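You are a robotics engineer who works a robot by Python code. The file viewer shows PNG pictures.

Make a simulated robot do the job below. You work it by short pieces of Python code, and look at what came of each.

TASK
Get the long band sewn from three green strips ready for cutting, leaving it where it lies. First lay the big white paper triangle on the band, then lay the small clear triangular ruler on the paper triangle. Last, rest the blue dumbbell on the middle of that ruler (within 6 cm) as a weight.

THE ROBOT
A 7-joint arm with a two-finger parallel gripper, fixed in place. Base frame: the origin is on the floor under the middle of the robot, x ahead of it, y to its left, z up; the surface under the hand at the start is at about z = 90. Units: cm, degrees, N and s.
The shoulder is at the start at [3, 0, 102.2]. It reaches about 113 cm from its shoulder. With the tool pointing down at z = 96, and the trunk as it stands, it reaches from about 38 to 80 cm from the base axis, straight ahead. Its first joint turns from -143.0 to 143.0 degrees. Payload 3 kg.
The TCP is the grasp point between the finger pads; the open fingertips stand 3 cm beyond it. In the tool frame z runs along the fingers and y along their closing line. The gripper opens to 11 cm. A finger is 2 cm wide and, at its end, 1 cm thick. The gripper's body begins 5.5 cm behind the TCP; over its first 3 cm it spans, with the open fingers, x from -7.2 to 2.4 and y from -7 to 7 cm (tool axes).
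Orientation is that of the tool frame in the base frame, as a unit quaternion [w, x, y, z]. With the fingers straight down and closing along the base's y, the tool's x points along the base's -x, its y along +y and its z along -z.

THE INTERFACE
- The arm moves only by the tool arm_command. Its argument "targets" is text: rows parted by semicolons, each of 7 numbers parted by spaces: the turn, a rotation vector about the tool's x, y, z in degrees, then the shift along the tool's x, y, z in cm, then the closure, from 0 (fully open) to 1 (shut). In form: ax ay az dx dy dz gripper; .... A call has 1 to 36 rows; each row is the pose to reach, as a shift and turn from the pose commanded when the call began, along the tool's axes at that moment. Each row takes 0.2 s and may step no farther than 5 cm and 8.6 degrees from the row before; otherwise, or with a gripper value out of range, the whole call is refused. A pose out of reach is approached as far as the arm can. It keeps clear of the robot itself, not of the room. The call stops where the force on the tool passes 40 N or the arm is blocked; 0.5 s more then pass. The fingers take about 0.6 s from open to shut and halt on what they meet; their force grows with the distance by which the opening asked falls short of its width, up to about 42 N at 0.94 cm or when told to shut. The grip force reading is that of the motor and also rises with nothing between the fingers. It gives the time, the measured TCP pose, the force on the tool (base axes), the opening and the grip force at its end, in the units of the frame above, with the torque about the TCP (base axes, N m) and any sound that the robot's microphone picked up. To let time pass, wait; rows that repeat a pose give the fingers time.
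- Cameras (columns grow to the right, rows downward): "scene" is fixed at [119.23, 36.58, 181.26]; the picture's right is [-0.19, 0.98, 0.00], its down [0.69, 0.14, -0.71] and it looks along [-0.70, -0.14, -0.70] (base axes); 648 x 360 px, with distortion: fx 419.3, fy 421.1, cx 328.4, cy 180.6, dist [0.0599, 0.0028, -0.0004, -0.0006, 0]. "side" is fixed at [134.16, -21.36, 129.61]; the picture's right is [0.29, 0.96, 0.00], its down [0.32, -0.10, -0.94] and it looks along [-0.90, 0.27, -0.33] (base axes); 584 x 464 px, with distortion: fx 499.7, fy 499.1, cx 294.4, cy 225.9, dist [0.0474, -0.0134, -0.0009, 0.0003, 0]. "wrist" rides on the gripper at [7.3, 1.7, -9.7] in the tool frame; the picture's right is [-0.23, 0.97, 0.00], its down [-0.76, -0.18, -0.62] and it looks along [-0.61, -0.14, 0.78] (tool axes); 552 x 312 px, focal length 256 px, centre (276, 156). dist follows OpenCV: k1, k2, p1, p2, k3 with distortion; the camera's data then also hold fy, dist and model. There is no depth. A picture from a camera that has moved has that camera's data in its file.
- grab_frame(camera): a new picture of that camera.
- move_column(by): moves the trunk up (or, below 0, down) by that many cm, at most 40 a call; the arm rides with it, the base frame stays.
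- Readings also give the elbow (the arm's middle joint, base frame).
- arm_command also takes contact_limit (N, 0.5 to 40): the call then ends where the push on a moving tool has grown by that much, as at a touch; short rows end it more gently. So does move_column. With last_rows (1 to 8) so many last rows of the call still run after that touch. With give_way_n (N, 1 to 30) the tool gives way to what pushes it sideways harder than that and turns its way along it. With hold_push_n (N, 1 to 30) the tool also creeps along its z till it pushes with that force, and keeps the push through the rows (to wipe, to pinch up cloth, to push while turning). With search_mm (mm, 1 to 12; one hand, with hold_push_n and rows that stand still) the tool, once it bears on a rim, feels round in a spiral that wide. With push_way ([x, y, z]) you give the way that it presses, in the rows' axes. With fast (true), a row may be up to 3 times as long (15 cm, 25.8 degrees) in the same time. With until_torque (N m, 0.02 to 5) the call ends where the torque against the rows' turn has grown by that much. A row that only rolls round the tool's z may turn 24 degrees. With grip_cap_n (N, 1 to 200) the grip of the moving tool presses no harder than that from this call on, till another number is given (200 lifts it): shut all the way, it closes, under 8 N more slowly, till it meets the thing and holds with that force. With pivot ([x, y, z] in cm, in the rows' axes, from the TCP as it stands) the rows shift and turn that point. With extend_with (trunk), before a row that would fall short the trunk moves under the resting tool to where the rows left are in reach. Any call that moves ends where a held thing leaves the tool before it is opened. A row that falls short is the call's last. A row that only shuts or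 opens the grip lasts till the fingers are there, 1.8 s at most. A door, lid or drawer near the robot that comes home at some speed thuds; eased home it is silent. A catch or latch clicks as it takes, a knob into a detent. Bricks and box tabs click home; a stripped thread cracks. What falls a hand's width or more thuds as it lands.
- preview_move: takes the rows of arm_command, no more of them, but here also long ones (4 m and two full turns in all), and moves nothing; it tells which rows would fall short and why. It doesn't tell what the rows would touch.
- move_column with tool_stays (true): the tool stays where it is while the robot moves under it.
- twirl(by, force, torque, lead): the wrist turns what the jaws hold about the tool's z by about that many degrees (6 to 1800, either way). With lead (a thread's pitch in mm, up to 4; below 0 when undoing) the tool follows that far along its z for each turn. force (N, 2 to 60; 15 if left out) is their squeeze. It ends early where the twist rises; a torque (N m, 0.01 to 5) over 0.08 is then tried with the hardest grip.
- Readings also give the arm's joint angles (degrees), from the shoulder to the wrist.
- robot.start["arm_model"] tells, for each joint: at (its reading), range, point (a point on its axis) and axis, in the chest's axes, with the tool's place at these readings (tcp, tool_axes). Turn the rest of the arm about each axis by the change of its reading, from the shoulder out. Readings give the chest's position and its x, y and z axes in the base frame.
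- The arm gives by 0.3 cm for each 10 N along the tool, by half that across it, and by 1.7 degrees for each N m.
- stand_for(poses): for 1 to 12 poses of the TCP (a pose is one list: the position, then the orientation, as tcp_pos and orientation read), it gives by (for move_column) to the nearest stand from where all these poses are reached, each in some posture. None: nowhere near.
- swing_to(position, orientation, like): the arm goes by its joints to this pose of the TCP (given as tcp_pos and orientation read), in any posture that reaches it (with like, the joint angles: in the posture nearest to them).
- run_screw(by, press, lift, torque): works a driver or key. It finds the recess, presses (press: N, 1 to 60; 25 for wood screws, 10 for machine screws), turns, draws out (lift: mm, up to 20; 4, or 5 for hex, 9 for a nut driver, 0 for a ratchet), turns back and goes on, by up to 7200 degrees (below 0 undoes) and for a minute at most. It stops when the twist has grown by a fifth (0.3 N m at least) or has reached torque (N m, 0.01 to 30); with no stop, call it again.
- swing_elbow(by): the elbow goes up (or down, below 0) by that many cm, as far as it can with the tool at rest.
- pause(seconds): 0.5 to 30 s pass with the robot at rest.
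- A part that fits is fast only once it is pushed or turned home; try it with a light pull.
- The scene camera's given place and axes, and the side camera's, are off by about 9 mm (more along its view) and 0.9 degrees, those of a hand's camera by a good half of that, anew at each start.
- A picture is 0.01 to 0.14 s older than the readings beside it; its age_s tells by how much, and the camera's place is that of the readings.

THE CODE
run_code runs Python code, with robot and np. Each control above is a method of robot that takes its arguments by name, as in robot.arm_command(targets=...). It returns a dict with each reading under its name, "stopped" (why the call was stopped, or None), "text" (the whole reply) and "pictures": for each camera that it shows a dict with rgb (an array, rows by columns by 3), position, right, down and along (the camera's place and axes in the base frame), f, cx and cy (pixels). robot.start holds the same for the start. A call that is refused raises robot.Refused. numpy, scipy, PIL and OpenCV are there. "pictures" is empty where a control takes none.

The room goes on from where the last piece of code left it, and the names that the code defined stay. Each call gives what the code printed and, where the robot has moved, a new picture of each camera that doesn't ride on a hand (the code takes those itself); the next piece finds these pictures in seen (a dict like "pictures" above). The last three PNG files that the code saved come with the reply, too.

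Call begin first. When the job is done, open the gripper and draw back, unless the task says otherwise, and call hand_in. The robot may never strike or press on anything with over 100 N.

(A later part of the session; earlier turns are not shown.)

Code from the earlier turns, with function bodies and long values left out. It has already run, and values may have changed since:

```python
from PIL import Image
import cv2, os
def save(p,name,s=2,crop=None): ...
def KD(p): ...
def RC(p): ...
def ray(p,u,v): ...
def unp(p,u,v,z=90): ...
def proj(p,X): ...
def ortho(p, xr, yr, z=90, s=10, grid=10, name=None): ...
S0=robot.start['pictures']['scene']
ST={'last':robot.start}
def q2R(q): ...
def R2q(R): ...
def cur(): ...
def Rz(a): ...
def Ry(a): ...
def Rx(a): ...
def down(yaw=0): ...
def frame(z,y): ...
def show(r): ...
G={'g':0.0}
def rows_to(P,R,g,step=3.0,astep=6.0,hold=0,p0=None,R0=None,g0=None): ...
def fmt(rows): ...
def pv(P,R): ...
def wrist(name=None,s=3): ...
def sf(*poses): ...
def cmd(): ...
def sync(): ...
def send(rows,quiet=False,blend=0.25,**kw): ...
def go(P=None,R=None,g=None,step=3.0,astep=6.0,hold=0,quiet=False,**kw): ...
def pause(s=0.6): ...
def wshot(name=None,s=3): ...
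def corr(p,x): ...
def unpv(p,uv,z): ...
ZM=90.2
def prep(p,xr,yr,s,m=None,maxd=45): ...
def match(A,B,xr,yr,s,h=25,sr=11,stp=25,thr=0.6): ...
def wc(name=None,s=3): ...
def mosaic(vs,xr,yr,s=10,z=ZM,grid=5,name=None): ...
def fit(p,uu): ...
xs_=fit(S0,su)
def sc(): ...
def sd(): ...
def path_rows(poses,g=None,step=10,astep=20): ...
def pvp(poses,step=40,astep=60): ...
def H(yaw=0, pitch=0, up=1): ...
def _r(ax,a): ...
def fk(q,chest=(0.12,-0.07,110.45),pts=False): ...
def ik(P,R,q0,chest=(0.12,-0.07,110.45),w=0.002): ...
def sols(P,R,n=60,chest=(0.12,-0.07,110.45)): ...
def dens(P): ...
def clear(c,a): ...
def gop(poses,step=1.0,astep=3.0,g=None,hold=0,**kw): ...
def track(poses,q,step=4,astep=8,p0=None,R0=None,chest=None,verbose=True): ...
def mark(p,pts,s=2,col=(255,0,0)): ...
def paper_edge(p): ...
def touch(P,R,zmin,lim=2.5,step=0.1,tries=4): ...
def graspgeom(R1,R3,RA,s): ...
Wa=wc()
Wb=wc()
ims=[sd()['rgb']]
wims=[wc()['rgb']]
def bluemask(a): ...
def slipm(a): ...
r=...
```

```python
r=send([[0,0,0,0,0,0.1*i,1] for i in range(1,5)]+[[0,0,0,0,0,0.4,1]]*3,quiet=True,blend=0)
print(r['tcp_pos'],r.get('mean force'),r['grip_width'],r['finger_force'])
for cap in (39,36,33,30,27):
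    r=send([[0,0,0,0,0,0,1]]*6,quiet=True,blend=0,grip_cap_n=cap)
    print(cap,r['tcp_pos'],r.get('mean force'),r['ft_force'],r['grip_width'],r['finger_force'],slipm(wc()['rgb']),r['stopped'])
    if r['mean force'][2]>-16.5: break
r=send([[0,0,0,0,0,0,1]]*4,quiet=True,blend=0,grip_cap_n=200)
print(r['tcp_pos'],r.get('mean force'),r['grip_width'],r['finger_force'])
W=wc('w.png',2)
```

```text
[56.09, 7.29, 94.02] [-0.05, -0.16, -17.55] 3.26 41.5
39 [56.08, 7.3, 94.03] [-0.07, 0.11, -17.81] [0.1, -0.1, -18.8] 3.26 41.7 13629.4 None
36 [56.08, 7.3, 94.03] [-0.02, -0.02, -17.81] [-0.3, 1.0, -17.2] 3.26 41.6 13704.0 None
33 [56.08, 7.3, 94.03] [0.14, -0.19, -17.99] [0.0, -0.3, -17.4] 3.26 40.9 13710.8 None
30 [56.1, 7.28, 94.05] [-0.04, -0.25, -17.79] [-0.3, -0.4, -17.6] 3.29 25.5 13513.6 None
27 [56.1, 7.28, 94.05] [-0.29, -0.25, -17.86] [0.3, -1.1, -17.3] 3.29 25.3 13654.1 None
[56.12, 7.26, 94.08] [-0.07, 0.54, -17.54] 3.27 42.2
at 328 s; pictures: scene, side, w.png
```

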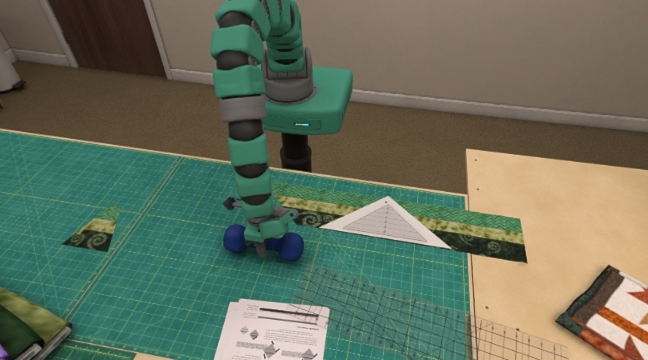

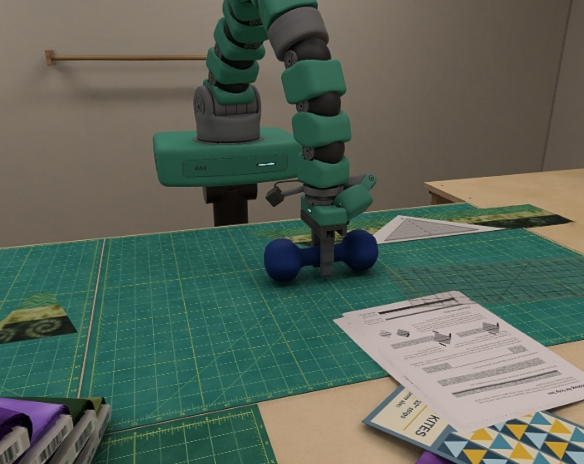

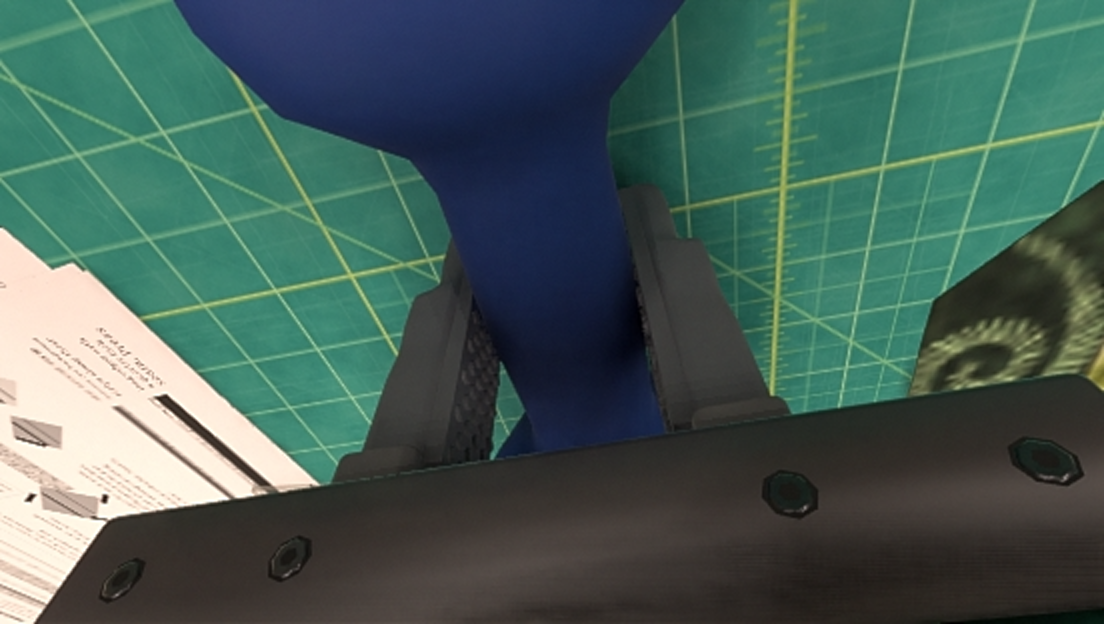

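```python
def rel(d,step=0.15,hold=3,R=None,**kw):
    p,R0=cmd()
    rows=rows_to(p+np.array(d,float),R0 if R is None else R,G['g'],step,2,hold,p0=p,R0=R0)
    r=send(rows,quiet=True,blend=0,**kw)
    print(r['tcp_pos'],r['orientation'],r.get('mean force'),r['moment'],r['grip_width'],r['finger_force'],slipm(wc()['rgb']),r['stopped'])
    return r
r=rel([0,0,1.35],step=0.1)
ok=lambda r: (not r['stopped']) and r['grip_width']>3.1 and r['mean force'][2]<-16.5
if ok(r): r=rel([-6,4,0],step=0.3,contact_limit=8)
if ok(r): r=rel([-3,9,0],step=0.35,contact_limit=8)
W=wc('w.png',2)
save(sd(),'o1.png',5,(260,160,500,300))
```

```text
[56.17, 7.23, 95.92] [-0.001, 0.711, -0.703, -0.001] [-0.03, -0.15, -17.91] [0.05, 0.01, 0.0] 3.27 41.4 13640.0 None
[50.14, 11.17, 95.88] [-0.001, 0.711, -0.703, -0.001] [-0.03, 0.18, -18.06] [0.02, 0.03, 0.0] 3.27 41.2 13768.8 None
[47.17, 20.22, 95.86] [-0.001, 0.711, -0.703, -0.001] [0.01, 0.06, -17.83] [-0.01, 0.0, -0.02] 3.27 40.6 13749.3 None
at 344 s; pictures: scene, side, w.png, o1.png
```

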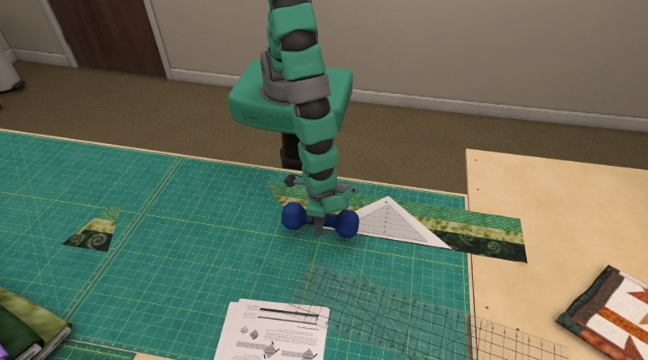

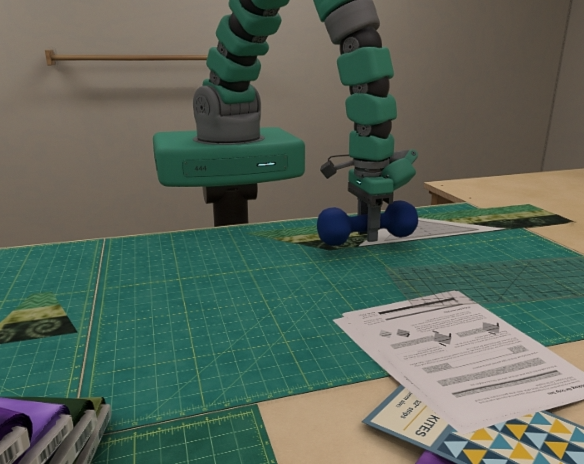

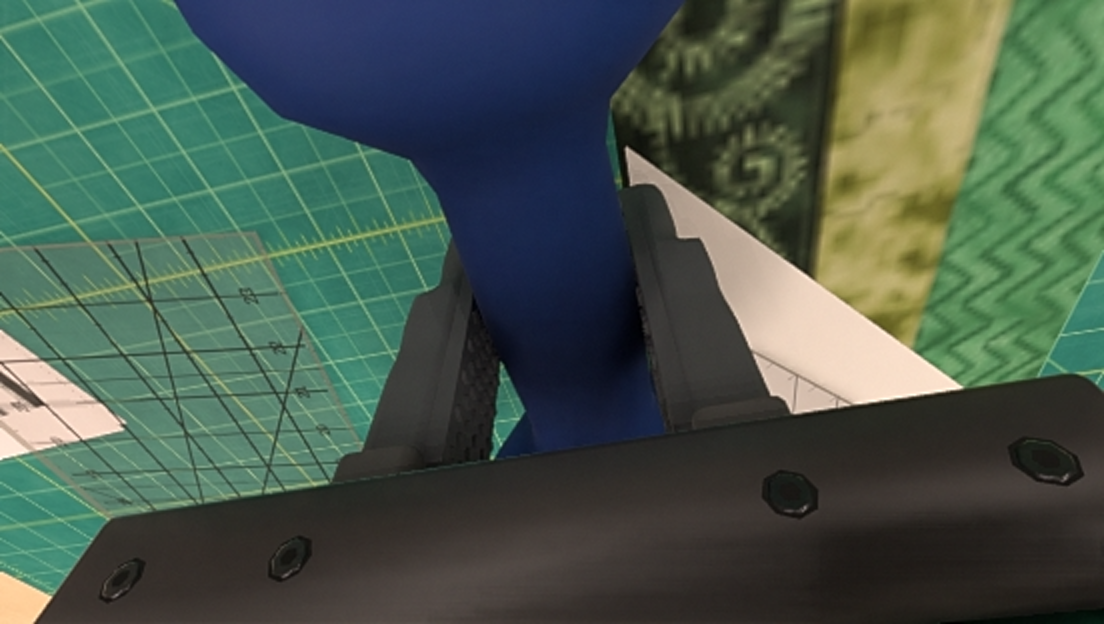

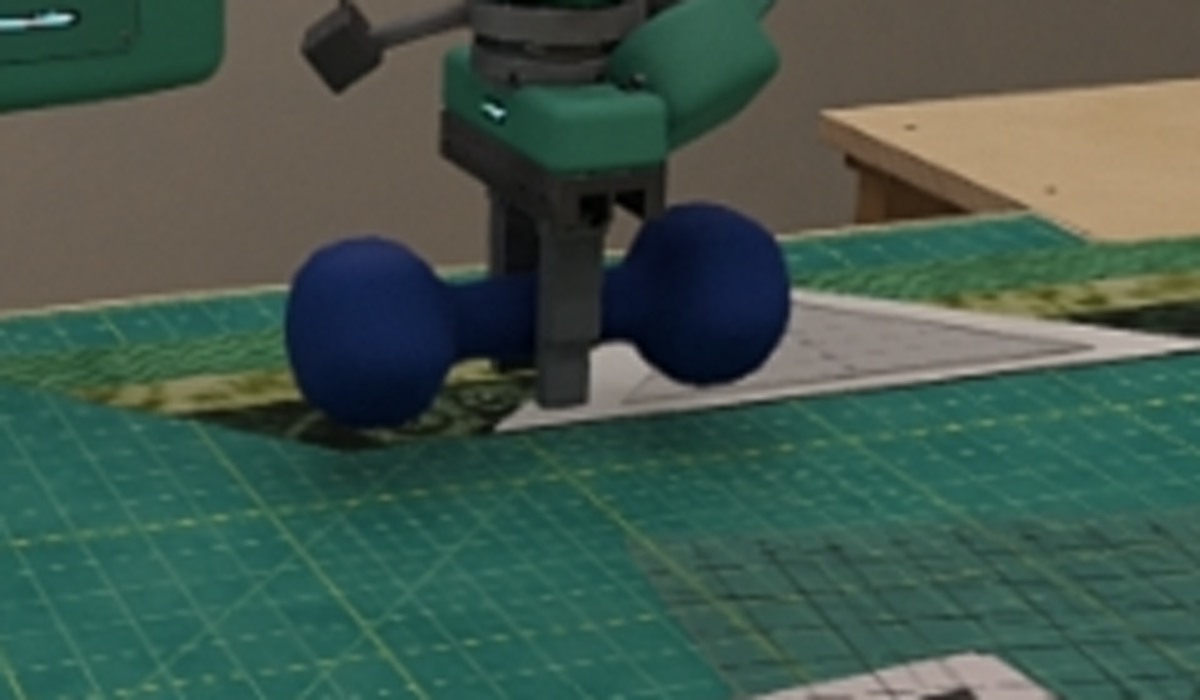

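```python
r=rel([-3,8.6,0],step=0.35,contact_limit=8)
if ok(r):
    p=cur()[0]; r=rel([41.4-p[0],37.5-p[1],0],step=0.35,contact_limit=8,R=Rz(-0.5)@cmd()[1])
if ok(r):
    p=cur()[0]; r=rel([41.4-p[0],37.5-p[1],94.55-p[2]],step=0.1,contact_limit=8)
W=wc('w.png',2)
save(sd(),'o1.png',5,(310,160,550,300))
```

```text
[44.1, 29.01, 95.86] [-0.001, 0.711, -0.703, -0.001] [0.06, 0.0, -17.91] [0.03, -0.02, 0.01] 3.27 41.3 13793.0 None
[41.34, 37.43, 95.98] [0.0, 0.708, -0.706, -0.001] [-0.18, 0.39, -18.03] [0.06, -0.02, -0.03] 3.27 41.5 13782.6 None
[41.39, 37.38, 94.63] [0.0, 0.708, -0.706, -0.001] [0.02, -0.39, -17.79] [0.0, 0.0, 0.0] 3.27 41.6 13789.6 None
at 360 s; pictures: scene, side, w.png, o1.png
```

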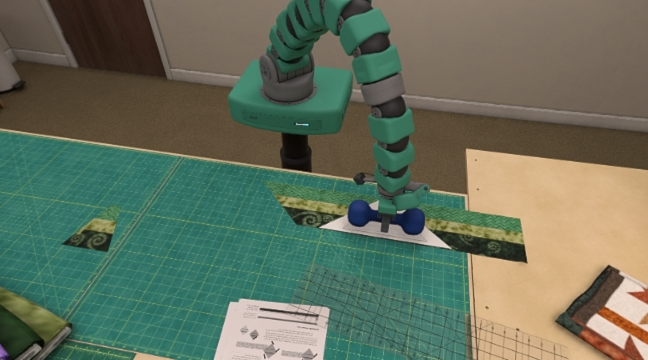

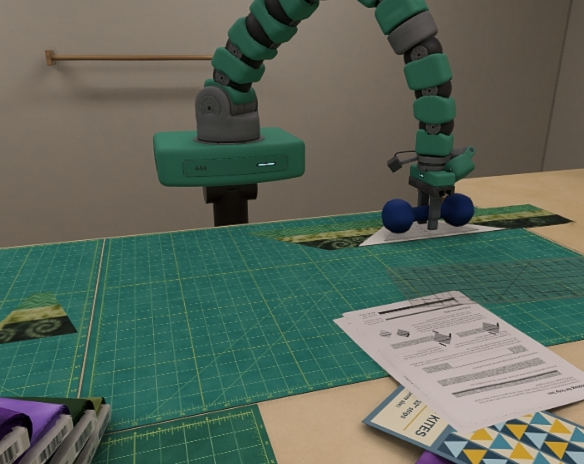

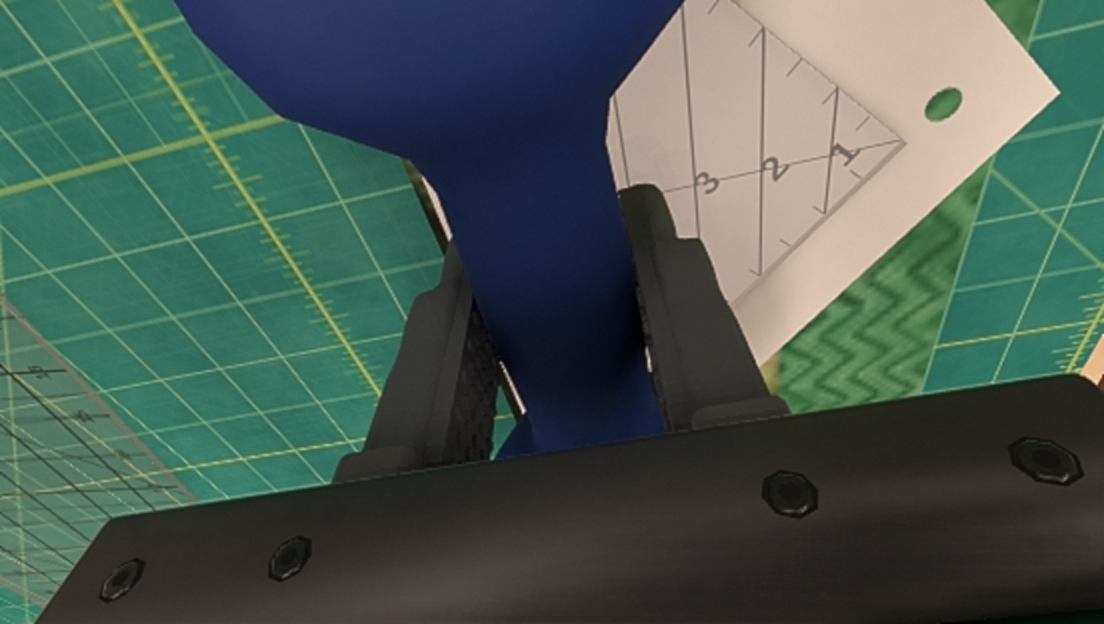

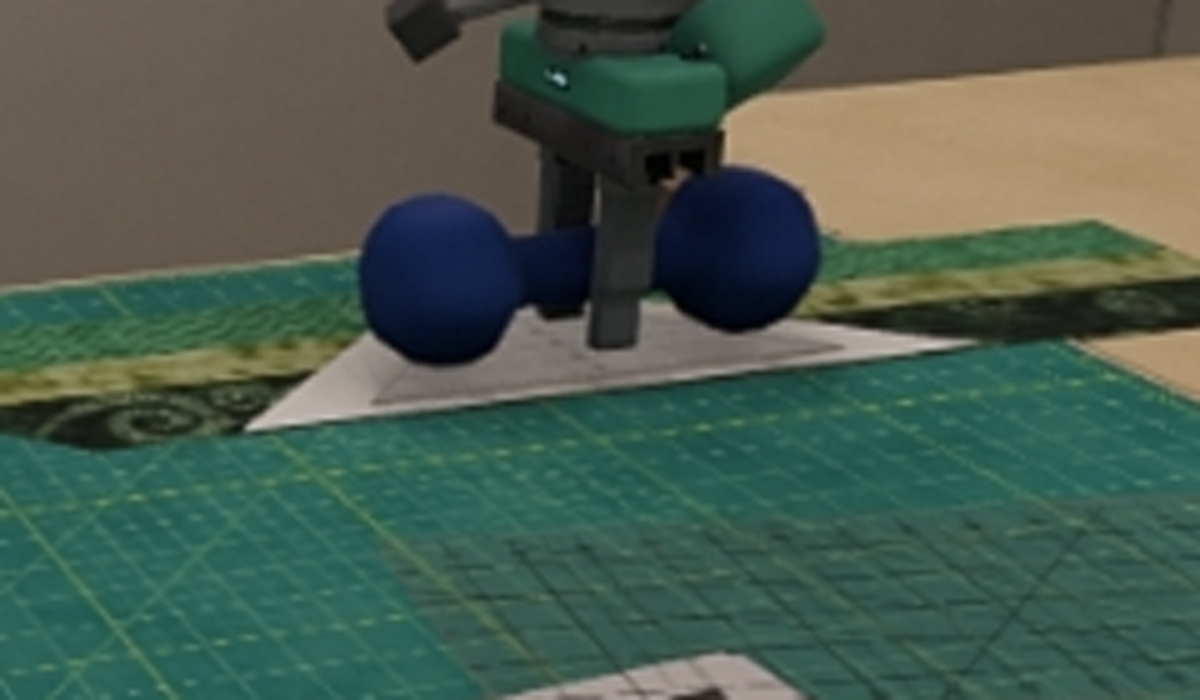

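```python
for k in range(14):
    r=rel([0,0,-0.12],step=0.06,hold=3)
    if r['stopped'] or r['mean force'][2]>-2.0: break
W=wc('w.png',2)
```

```text
[41.53, 37.42, 94.47] [0.0, 0.708, -0.706, -0.001] [-0.02, -0.04, -17.8] [0.03, -0.02, 0.0] 3.27 41.4 13762.8 None
[41.34, 37.38, 94.36] [0.0, 0.708, -0.706, -0.001] [0.36, -0.14, -18.13] [0.01, -0.03, 0.03] 3.27 41.4 13830.2 None
[41.45, 37.45, 94.18] [0.0, 0.708, -0.706, -0.001] [-0.09, -0.15, -17.64] [0.01, 0.0, 0.02] 3.27 41.3 13806.6 None
[41.54, 37.42, 94.19] [0.0, 0.708, -0.706, -0.001] [-0.33, -0.09, -17.78] [0.03, -0.04, 0.0] 3.27 41.4 13777.7 None
[41.57, 37.55, 94.04] [0.0, 0.708, -0.706, -0.001] [0.19, 0.45, -17.59] [-0.03, 0.0, 0.0] 3.27 41.1 13775.9 None
[41.58, 37.36, 93.87] [0.0, 0.708, -0.706, 0.0] [0.3, 0.09, -17.54] [-0.02, 0.0, 0.02] 3.27 41.5 13824.8 None
[41.57, 37.36, 93.86] [0.0, 0.708, -0.706, 0.0] [0.47, 0.17, -16.76] [-0.02, 0.03, -0.03] 3.27 41.2 13796.4 None
[41.54, 37.37, 93.87] [0.001, 0.708, -0.706, -0.001] [0.21, 0.04, -10.05] [-0.11, 0.07, 0.01] 3.27 41.8 13798.4 None
[41.44, 37.42, 93.85] [0.001, 0.707, -0.707, -0.001] [0.85, 0.17, -7.16] [-0.09, 0.1, 0.01] 3.27 41.3 13792.7 None
[41.47, 37.42, 93.85] [0.001, 0.707, -0.707, -0.001] [-0.99, -0.03, -1.52] [-0.12, 0.19, -0.06] 3.27 41.7 13806.0 None
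at 373 s; pictures: scene, side, w.png
```

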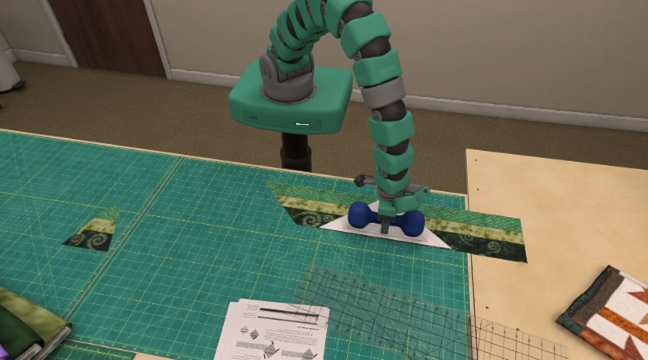

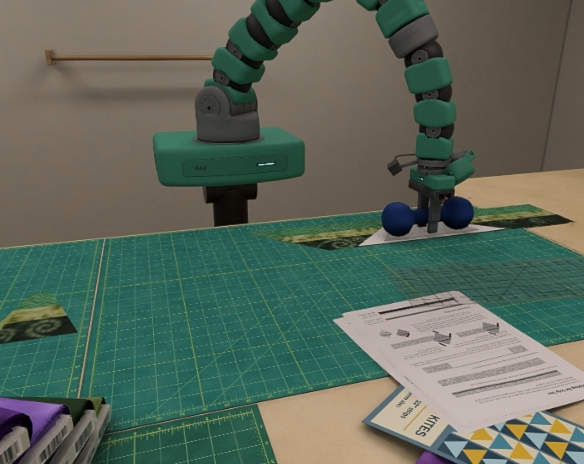

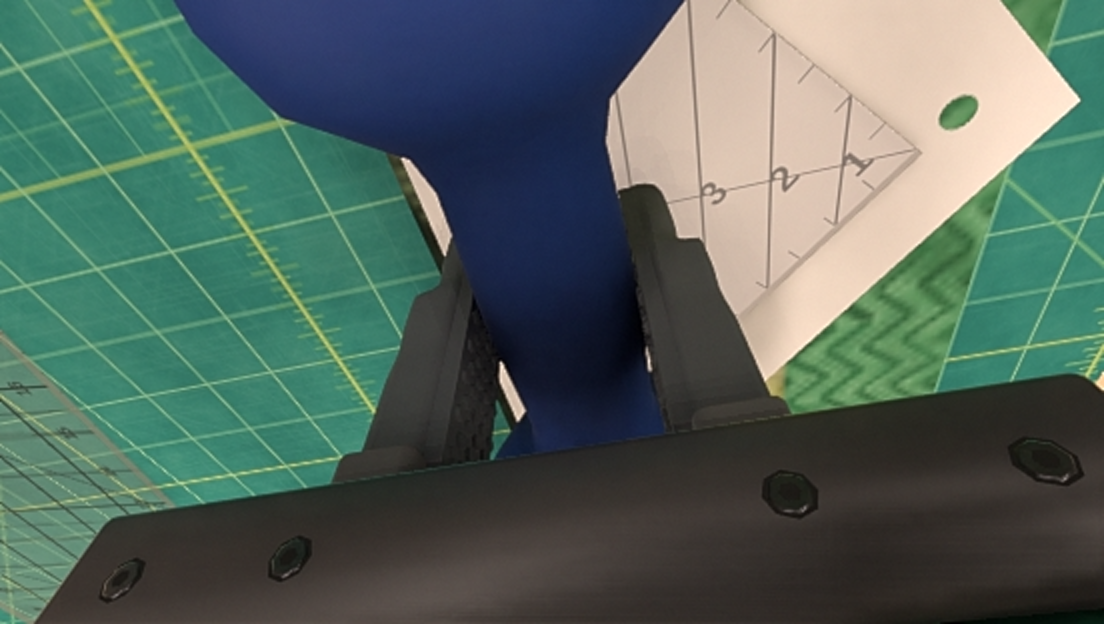

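```python
r=send([[0,0,0,0,0,0,g] for g in (0.8,0.74,0.7,0.66,0.6,0.56,0.56,0.56)],blend=0)
r2=pause(2.0)
Wa=wc()
if np.linalg.norm(r2['mean force'])<2.5:
    r=send([[0,0,0,0,0,0,g] for g in (0.45,0.4,0.4)],blend=0)
    sync(); p,R=cmd()
    r=go(p+[0,0,9],R,step=0.7,contact_limit=5)
    r=go([41.5,30,112],down(90),step=2,g=0,hold=2)
Wb=wc()
Image.fromarray(np.vstack([cv2.resize(w['rgb'][:260],None,fx=2.3,fy=2.3,interpolation=cv2.INTER_CUBIC) for w in (Wa,Wb)])).save('w.png')
```

```text
t 377.0 pos [41.47, 37.33, 93.71] q [0.0, 0.707, -0.707, -0.002] F [0.0, 0.3, 0.3] M [0.03, 0.01, -0.03] w 4.88 gf 0.0 J [-46.8, 16.9, 3.5, 24.5, -8.0, 10.5, -41.8] trunk [-45.2, 3.8] stop None
pos [41.48, 37.33, 93.69] meanF [-0.05, -0.03, -0.17] M [0.02, 0.01, -0.02] w 4.88
t 380.4 pos [41.49, 37.33, 93.66] q [0.001, 0.707, -0.707, -0.003] F [-0.1, 0.6, 0.1] M [0.03, 0.02, -0.01] w 6.57 gf 0.0 J [-46.8, 17.0, 3.5, 24.5, -8.0, 10.5, -41.9] trunk [-45.2, 3.8] stop None
t 384.6 pos [41.51, 37.48, 102.46] q [0.0, 0.707, -0.707, -0.003] F [0.7, 0.6, 0.2] M [0.03, 0.01, 0.03] w 6.57 gf 0.1 J [-47.1, 13.8, 3.6, 24.2, -7.8, 14.0, -42.1] trunk [-45.2, 3.8] stop None
t 386.4 pos [41.51, 29.96, 111.86] q [0.0, 0.708, -0.707, 0.001] F [-0.9, 0.0, -0.2] M [-0.01, 0.03, 0.03] w 10.96 gf 0.0 J [-41.5, 8.7, 4.5, 26.1, -11.0, 16.6, -45.5] trunk [-45.2, 3.8] stop None
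at 386 s; pictures: scene, side, w.png
```

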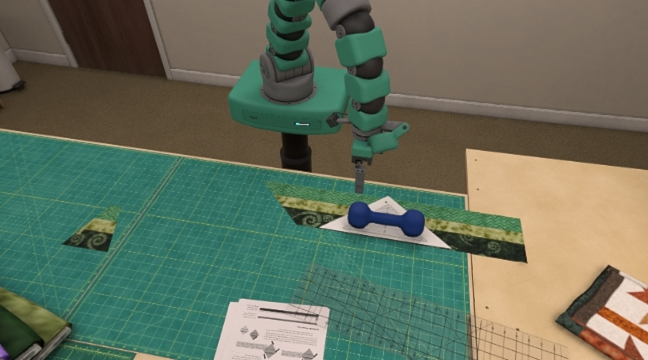

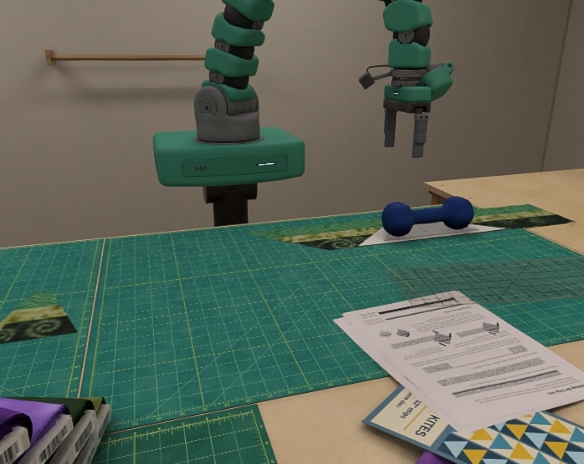

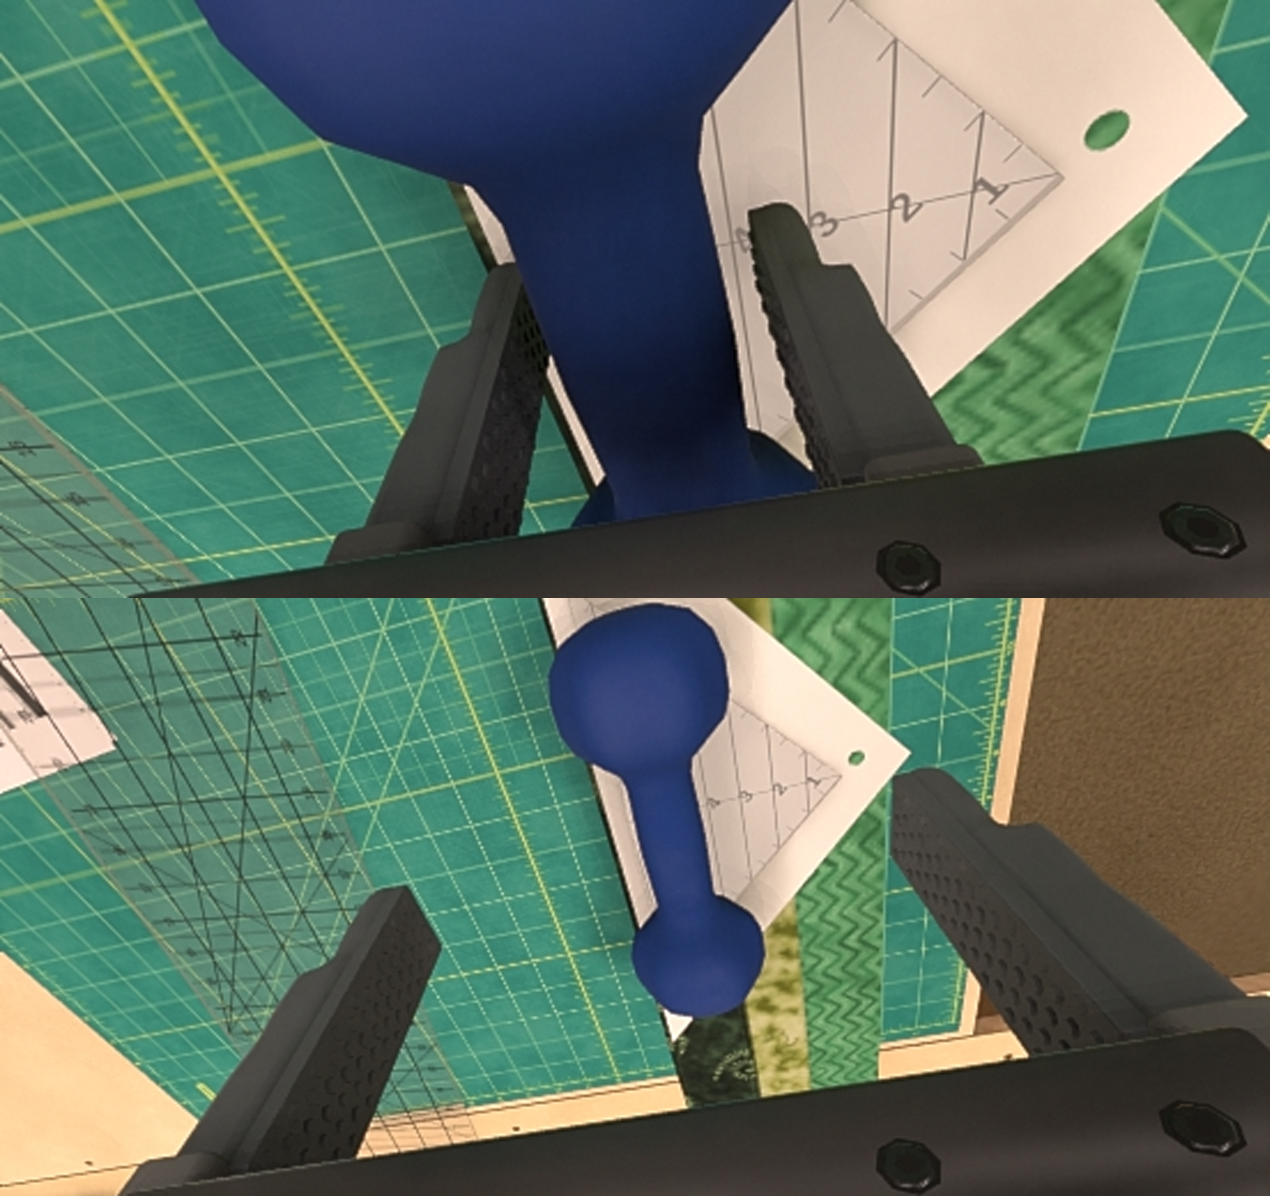

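```python
go([36,37.5,112],down(0),step=2.5,astep=7,hold=2,quiet=True)
Wf=wc()
go([50,0,120],down(0),step=3,hold=1)
pause(5)
Sf=sc()
def bluecen(p,z):
    m=bluemask(ortho(p,(30,55),(20,55),z=z,s=20,grid=0))>0.5
    rr,cc=np.nonzero(m); return 30+(rr.min()+rr.max())/40,20+(cc.min()+cc.max())/40
print('dumbbell centre',bluecen(Wb,93.9),bluecen(Wf,93.9),bluecen(Sf,93.9))
a=ortho(corr(S0,xs_),(0,95),(-55,95),z=ZM,s=7); b=ortho(Sf,(0,95),(-55,95),z=ZM,s=7)
Image.fromarray(np.vstack([a,b])).save('o1.png')
ortho(Wf,(24,52),(15,60),z=90.5,s=25,grid=5,name='o2.png')
save(sd(),'w.png',6,(330,170,584,270))
```

```text
t 393.1 pos [50.01, 0.17, 119.86] q [0.002, 0.001, 1.0, 0.001] F [0.4, 0.2, 0.2] M [0.01, 0.01, 0.0] w 10.96 gf 0.0 J [-0.4, 6.0, 0.4, 25.2, -0.7, 20.4, 0.6] trunk [-45.2, 3.8] stop None
pos [50.0, 0.17, 119.85] meanF [0.09, 0.05, 0.0] M [0.0, 0.0, 0.04] w 10.96
dumbbell centre (np.float64(41.55), np.float64(38.375)) (np.float64(41.9), np.float64(37.15)) (np.float64(41.05), np.float64(37.475))
at 398 s; pictures: scene, side, o1.png, o2.png, w.png
```

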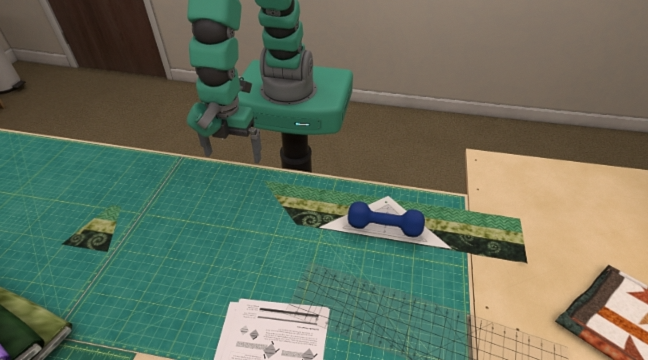

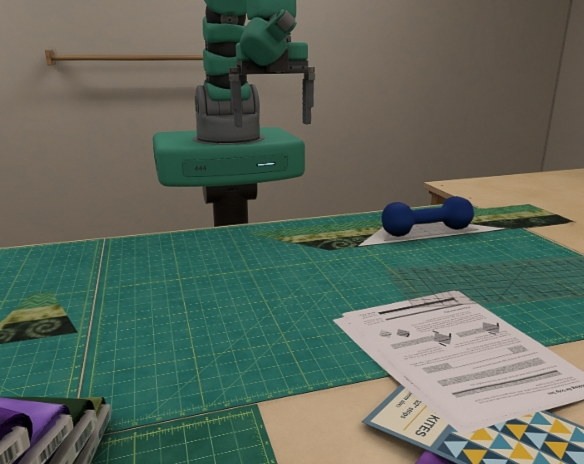

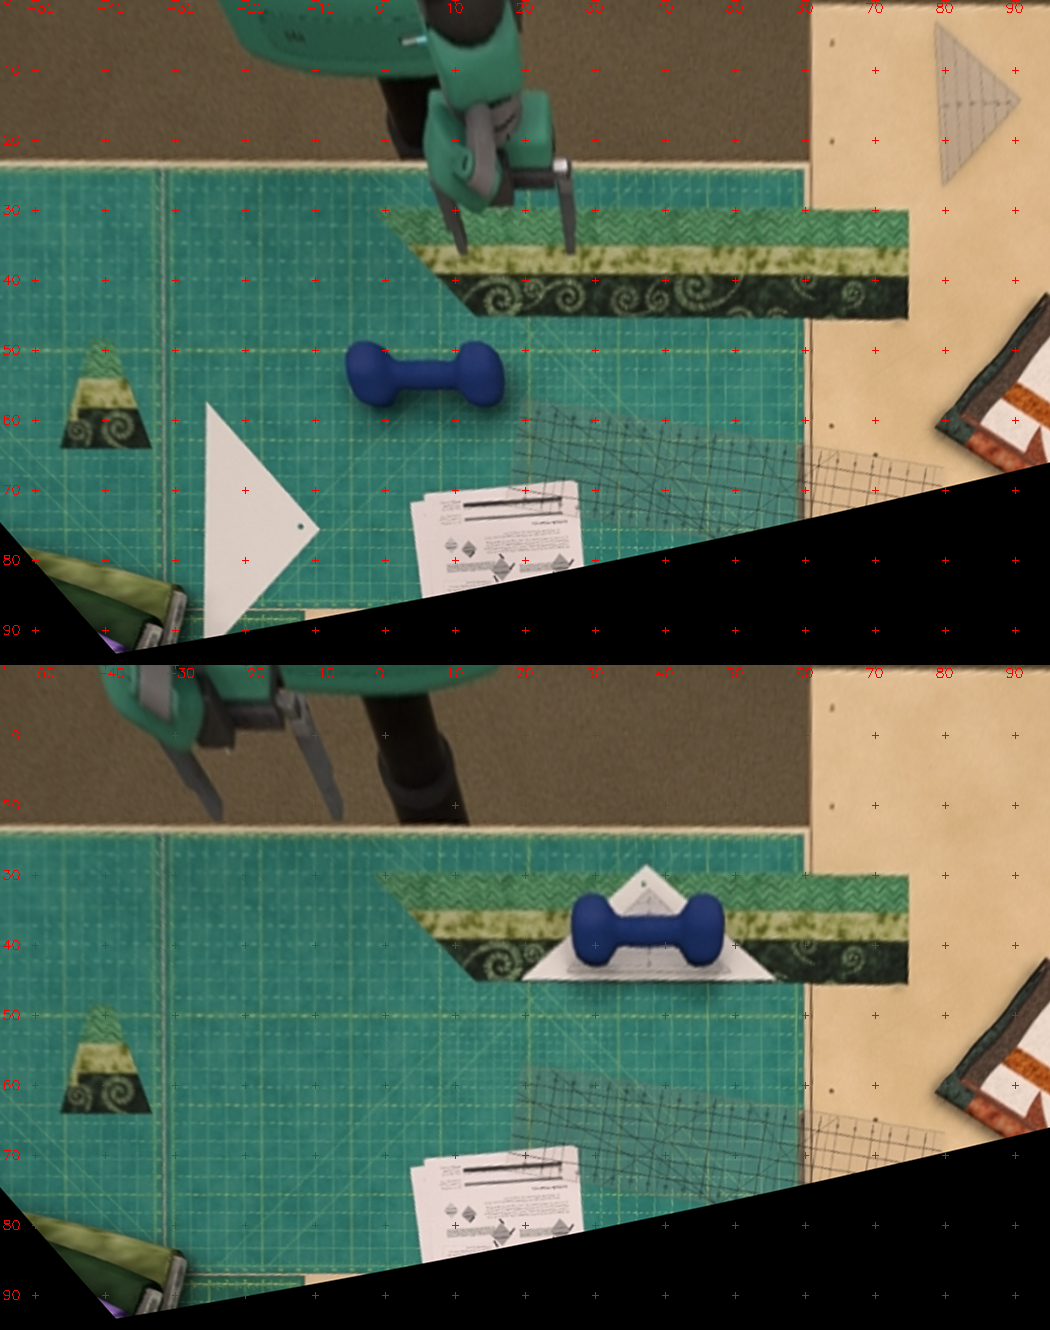

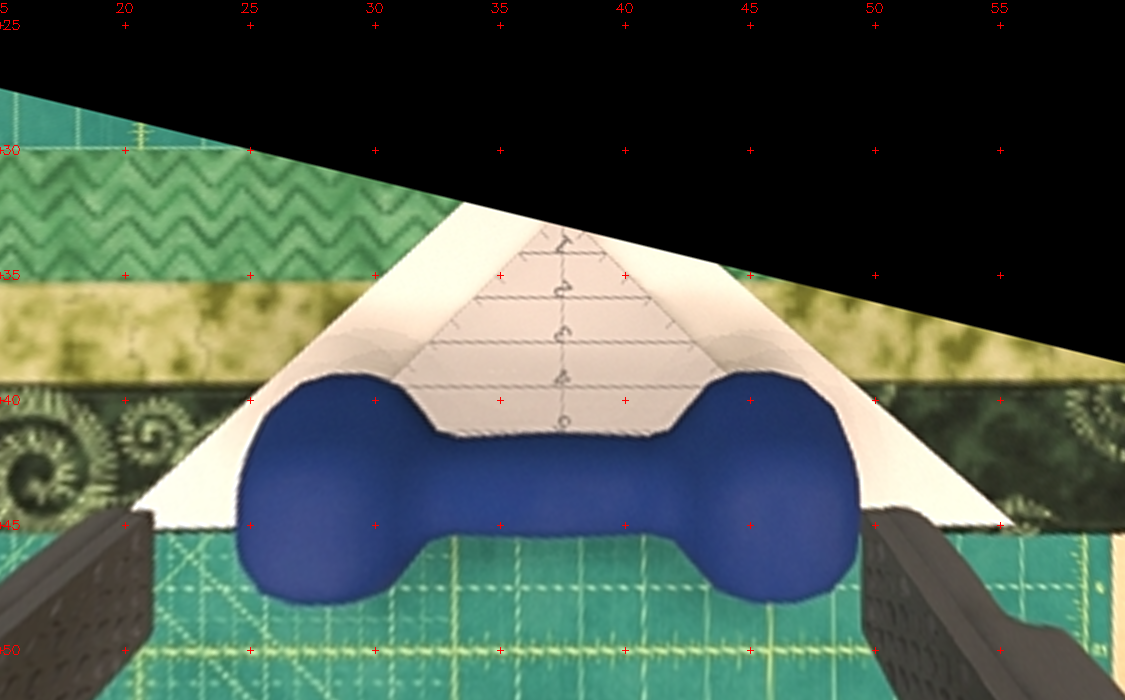

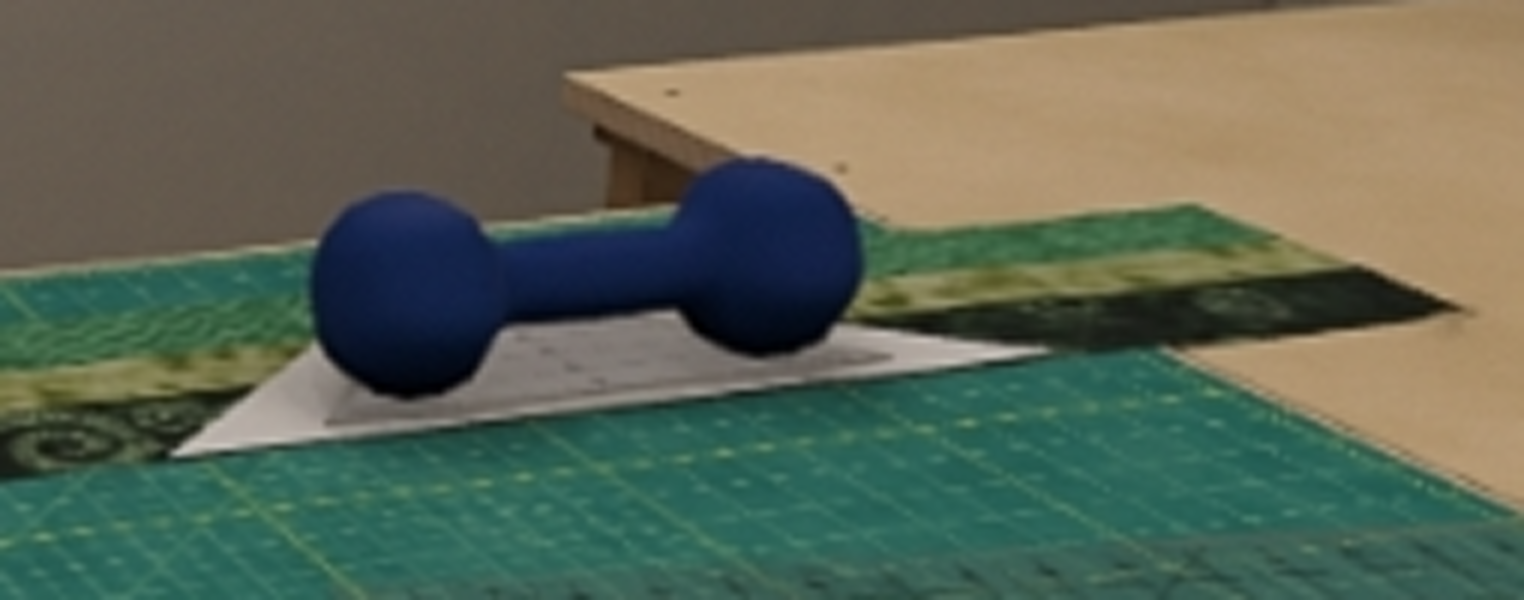

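Request:
hand_in()

```text
Handed in.
```

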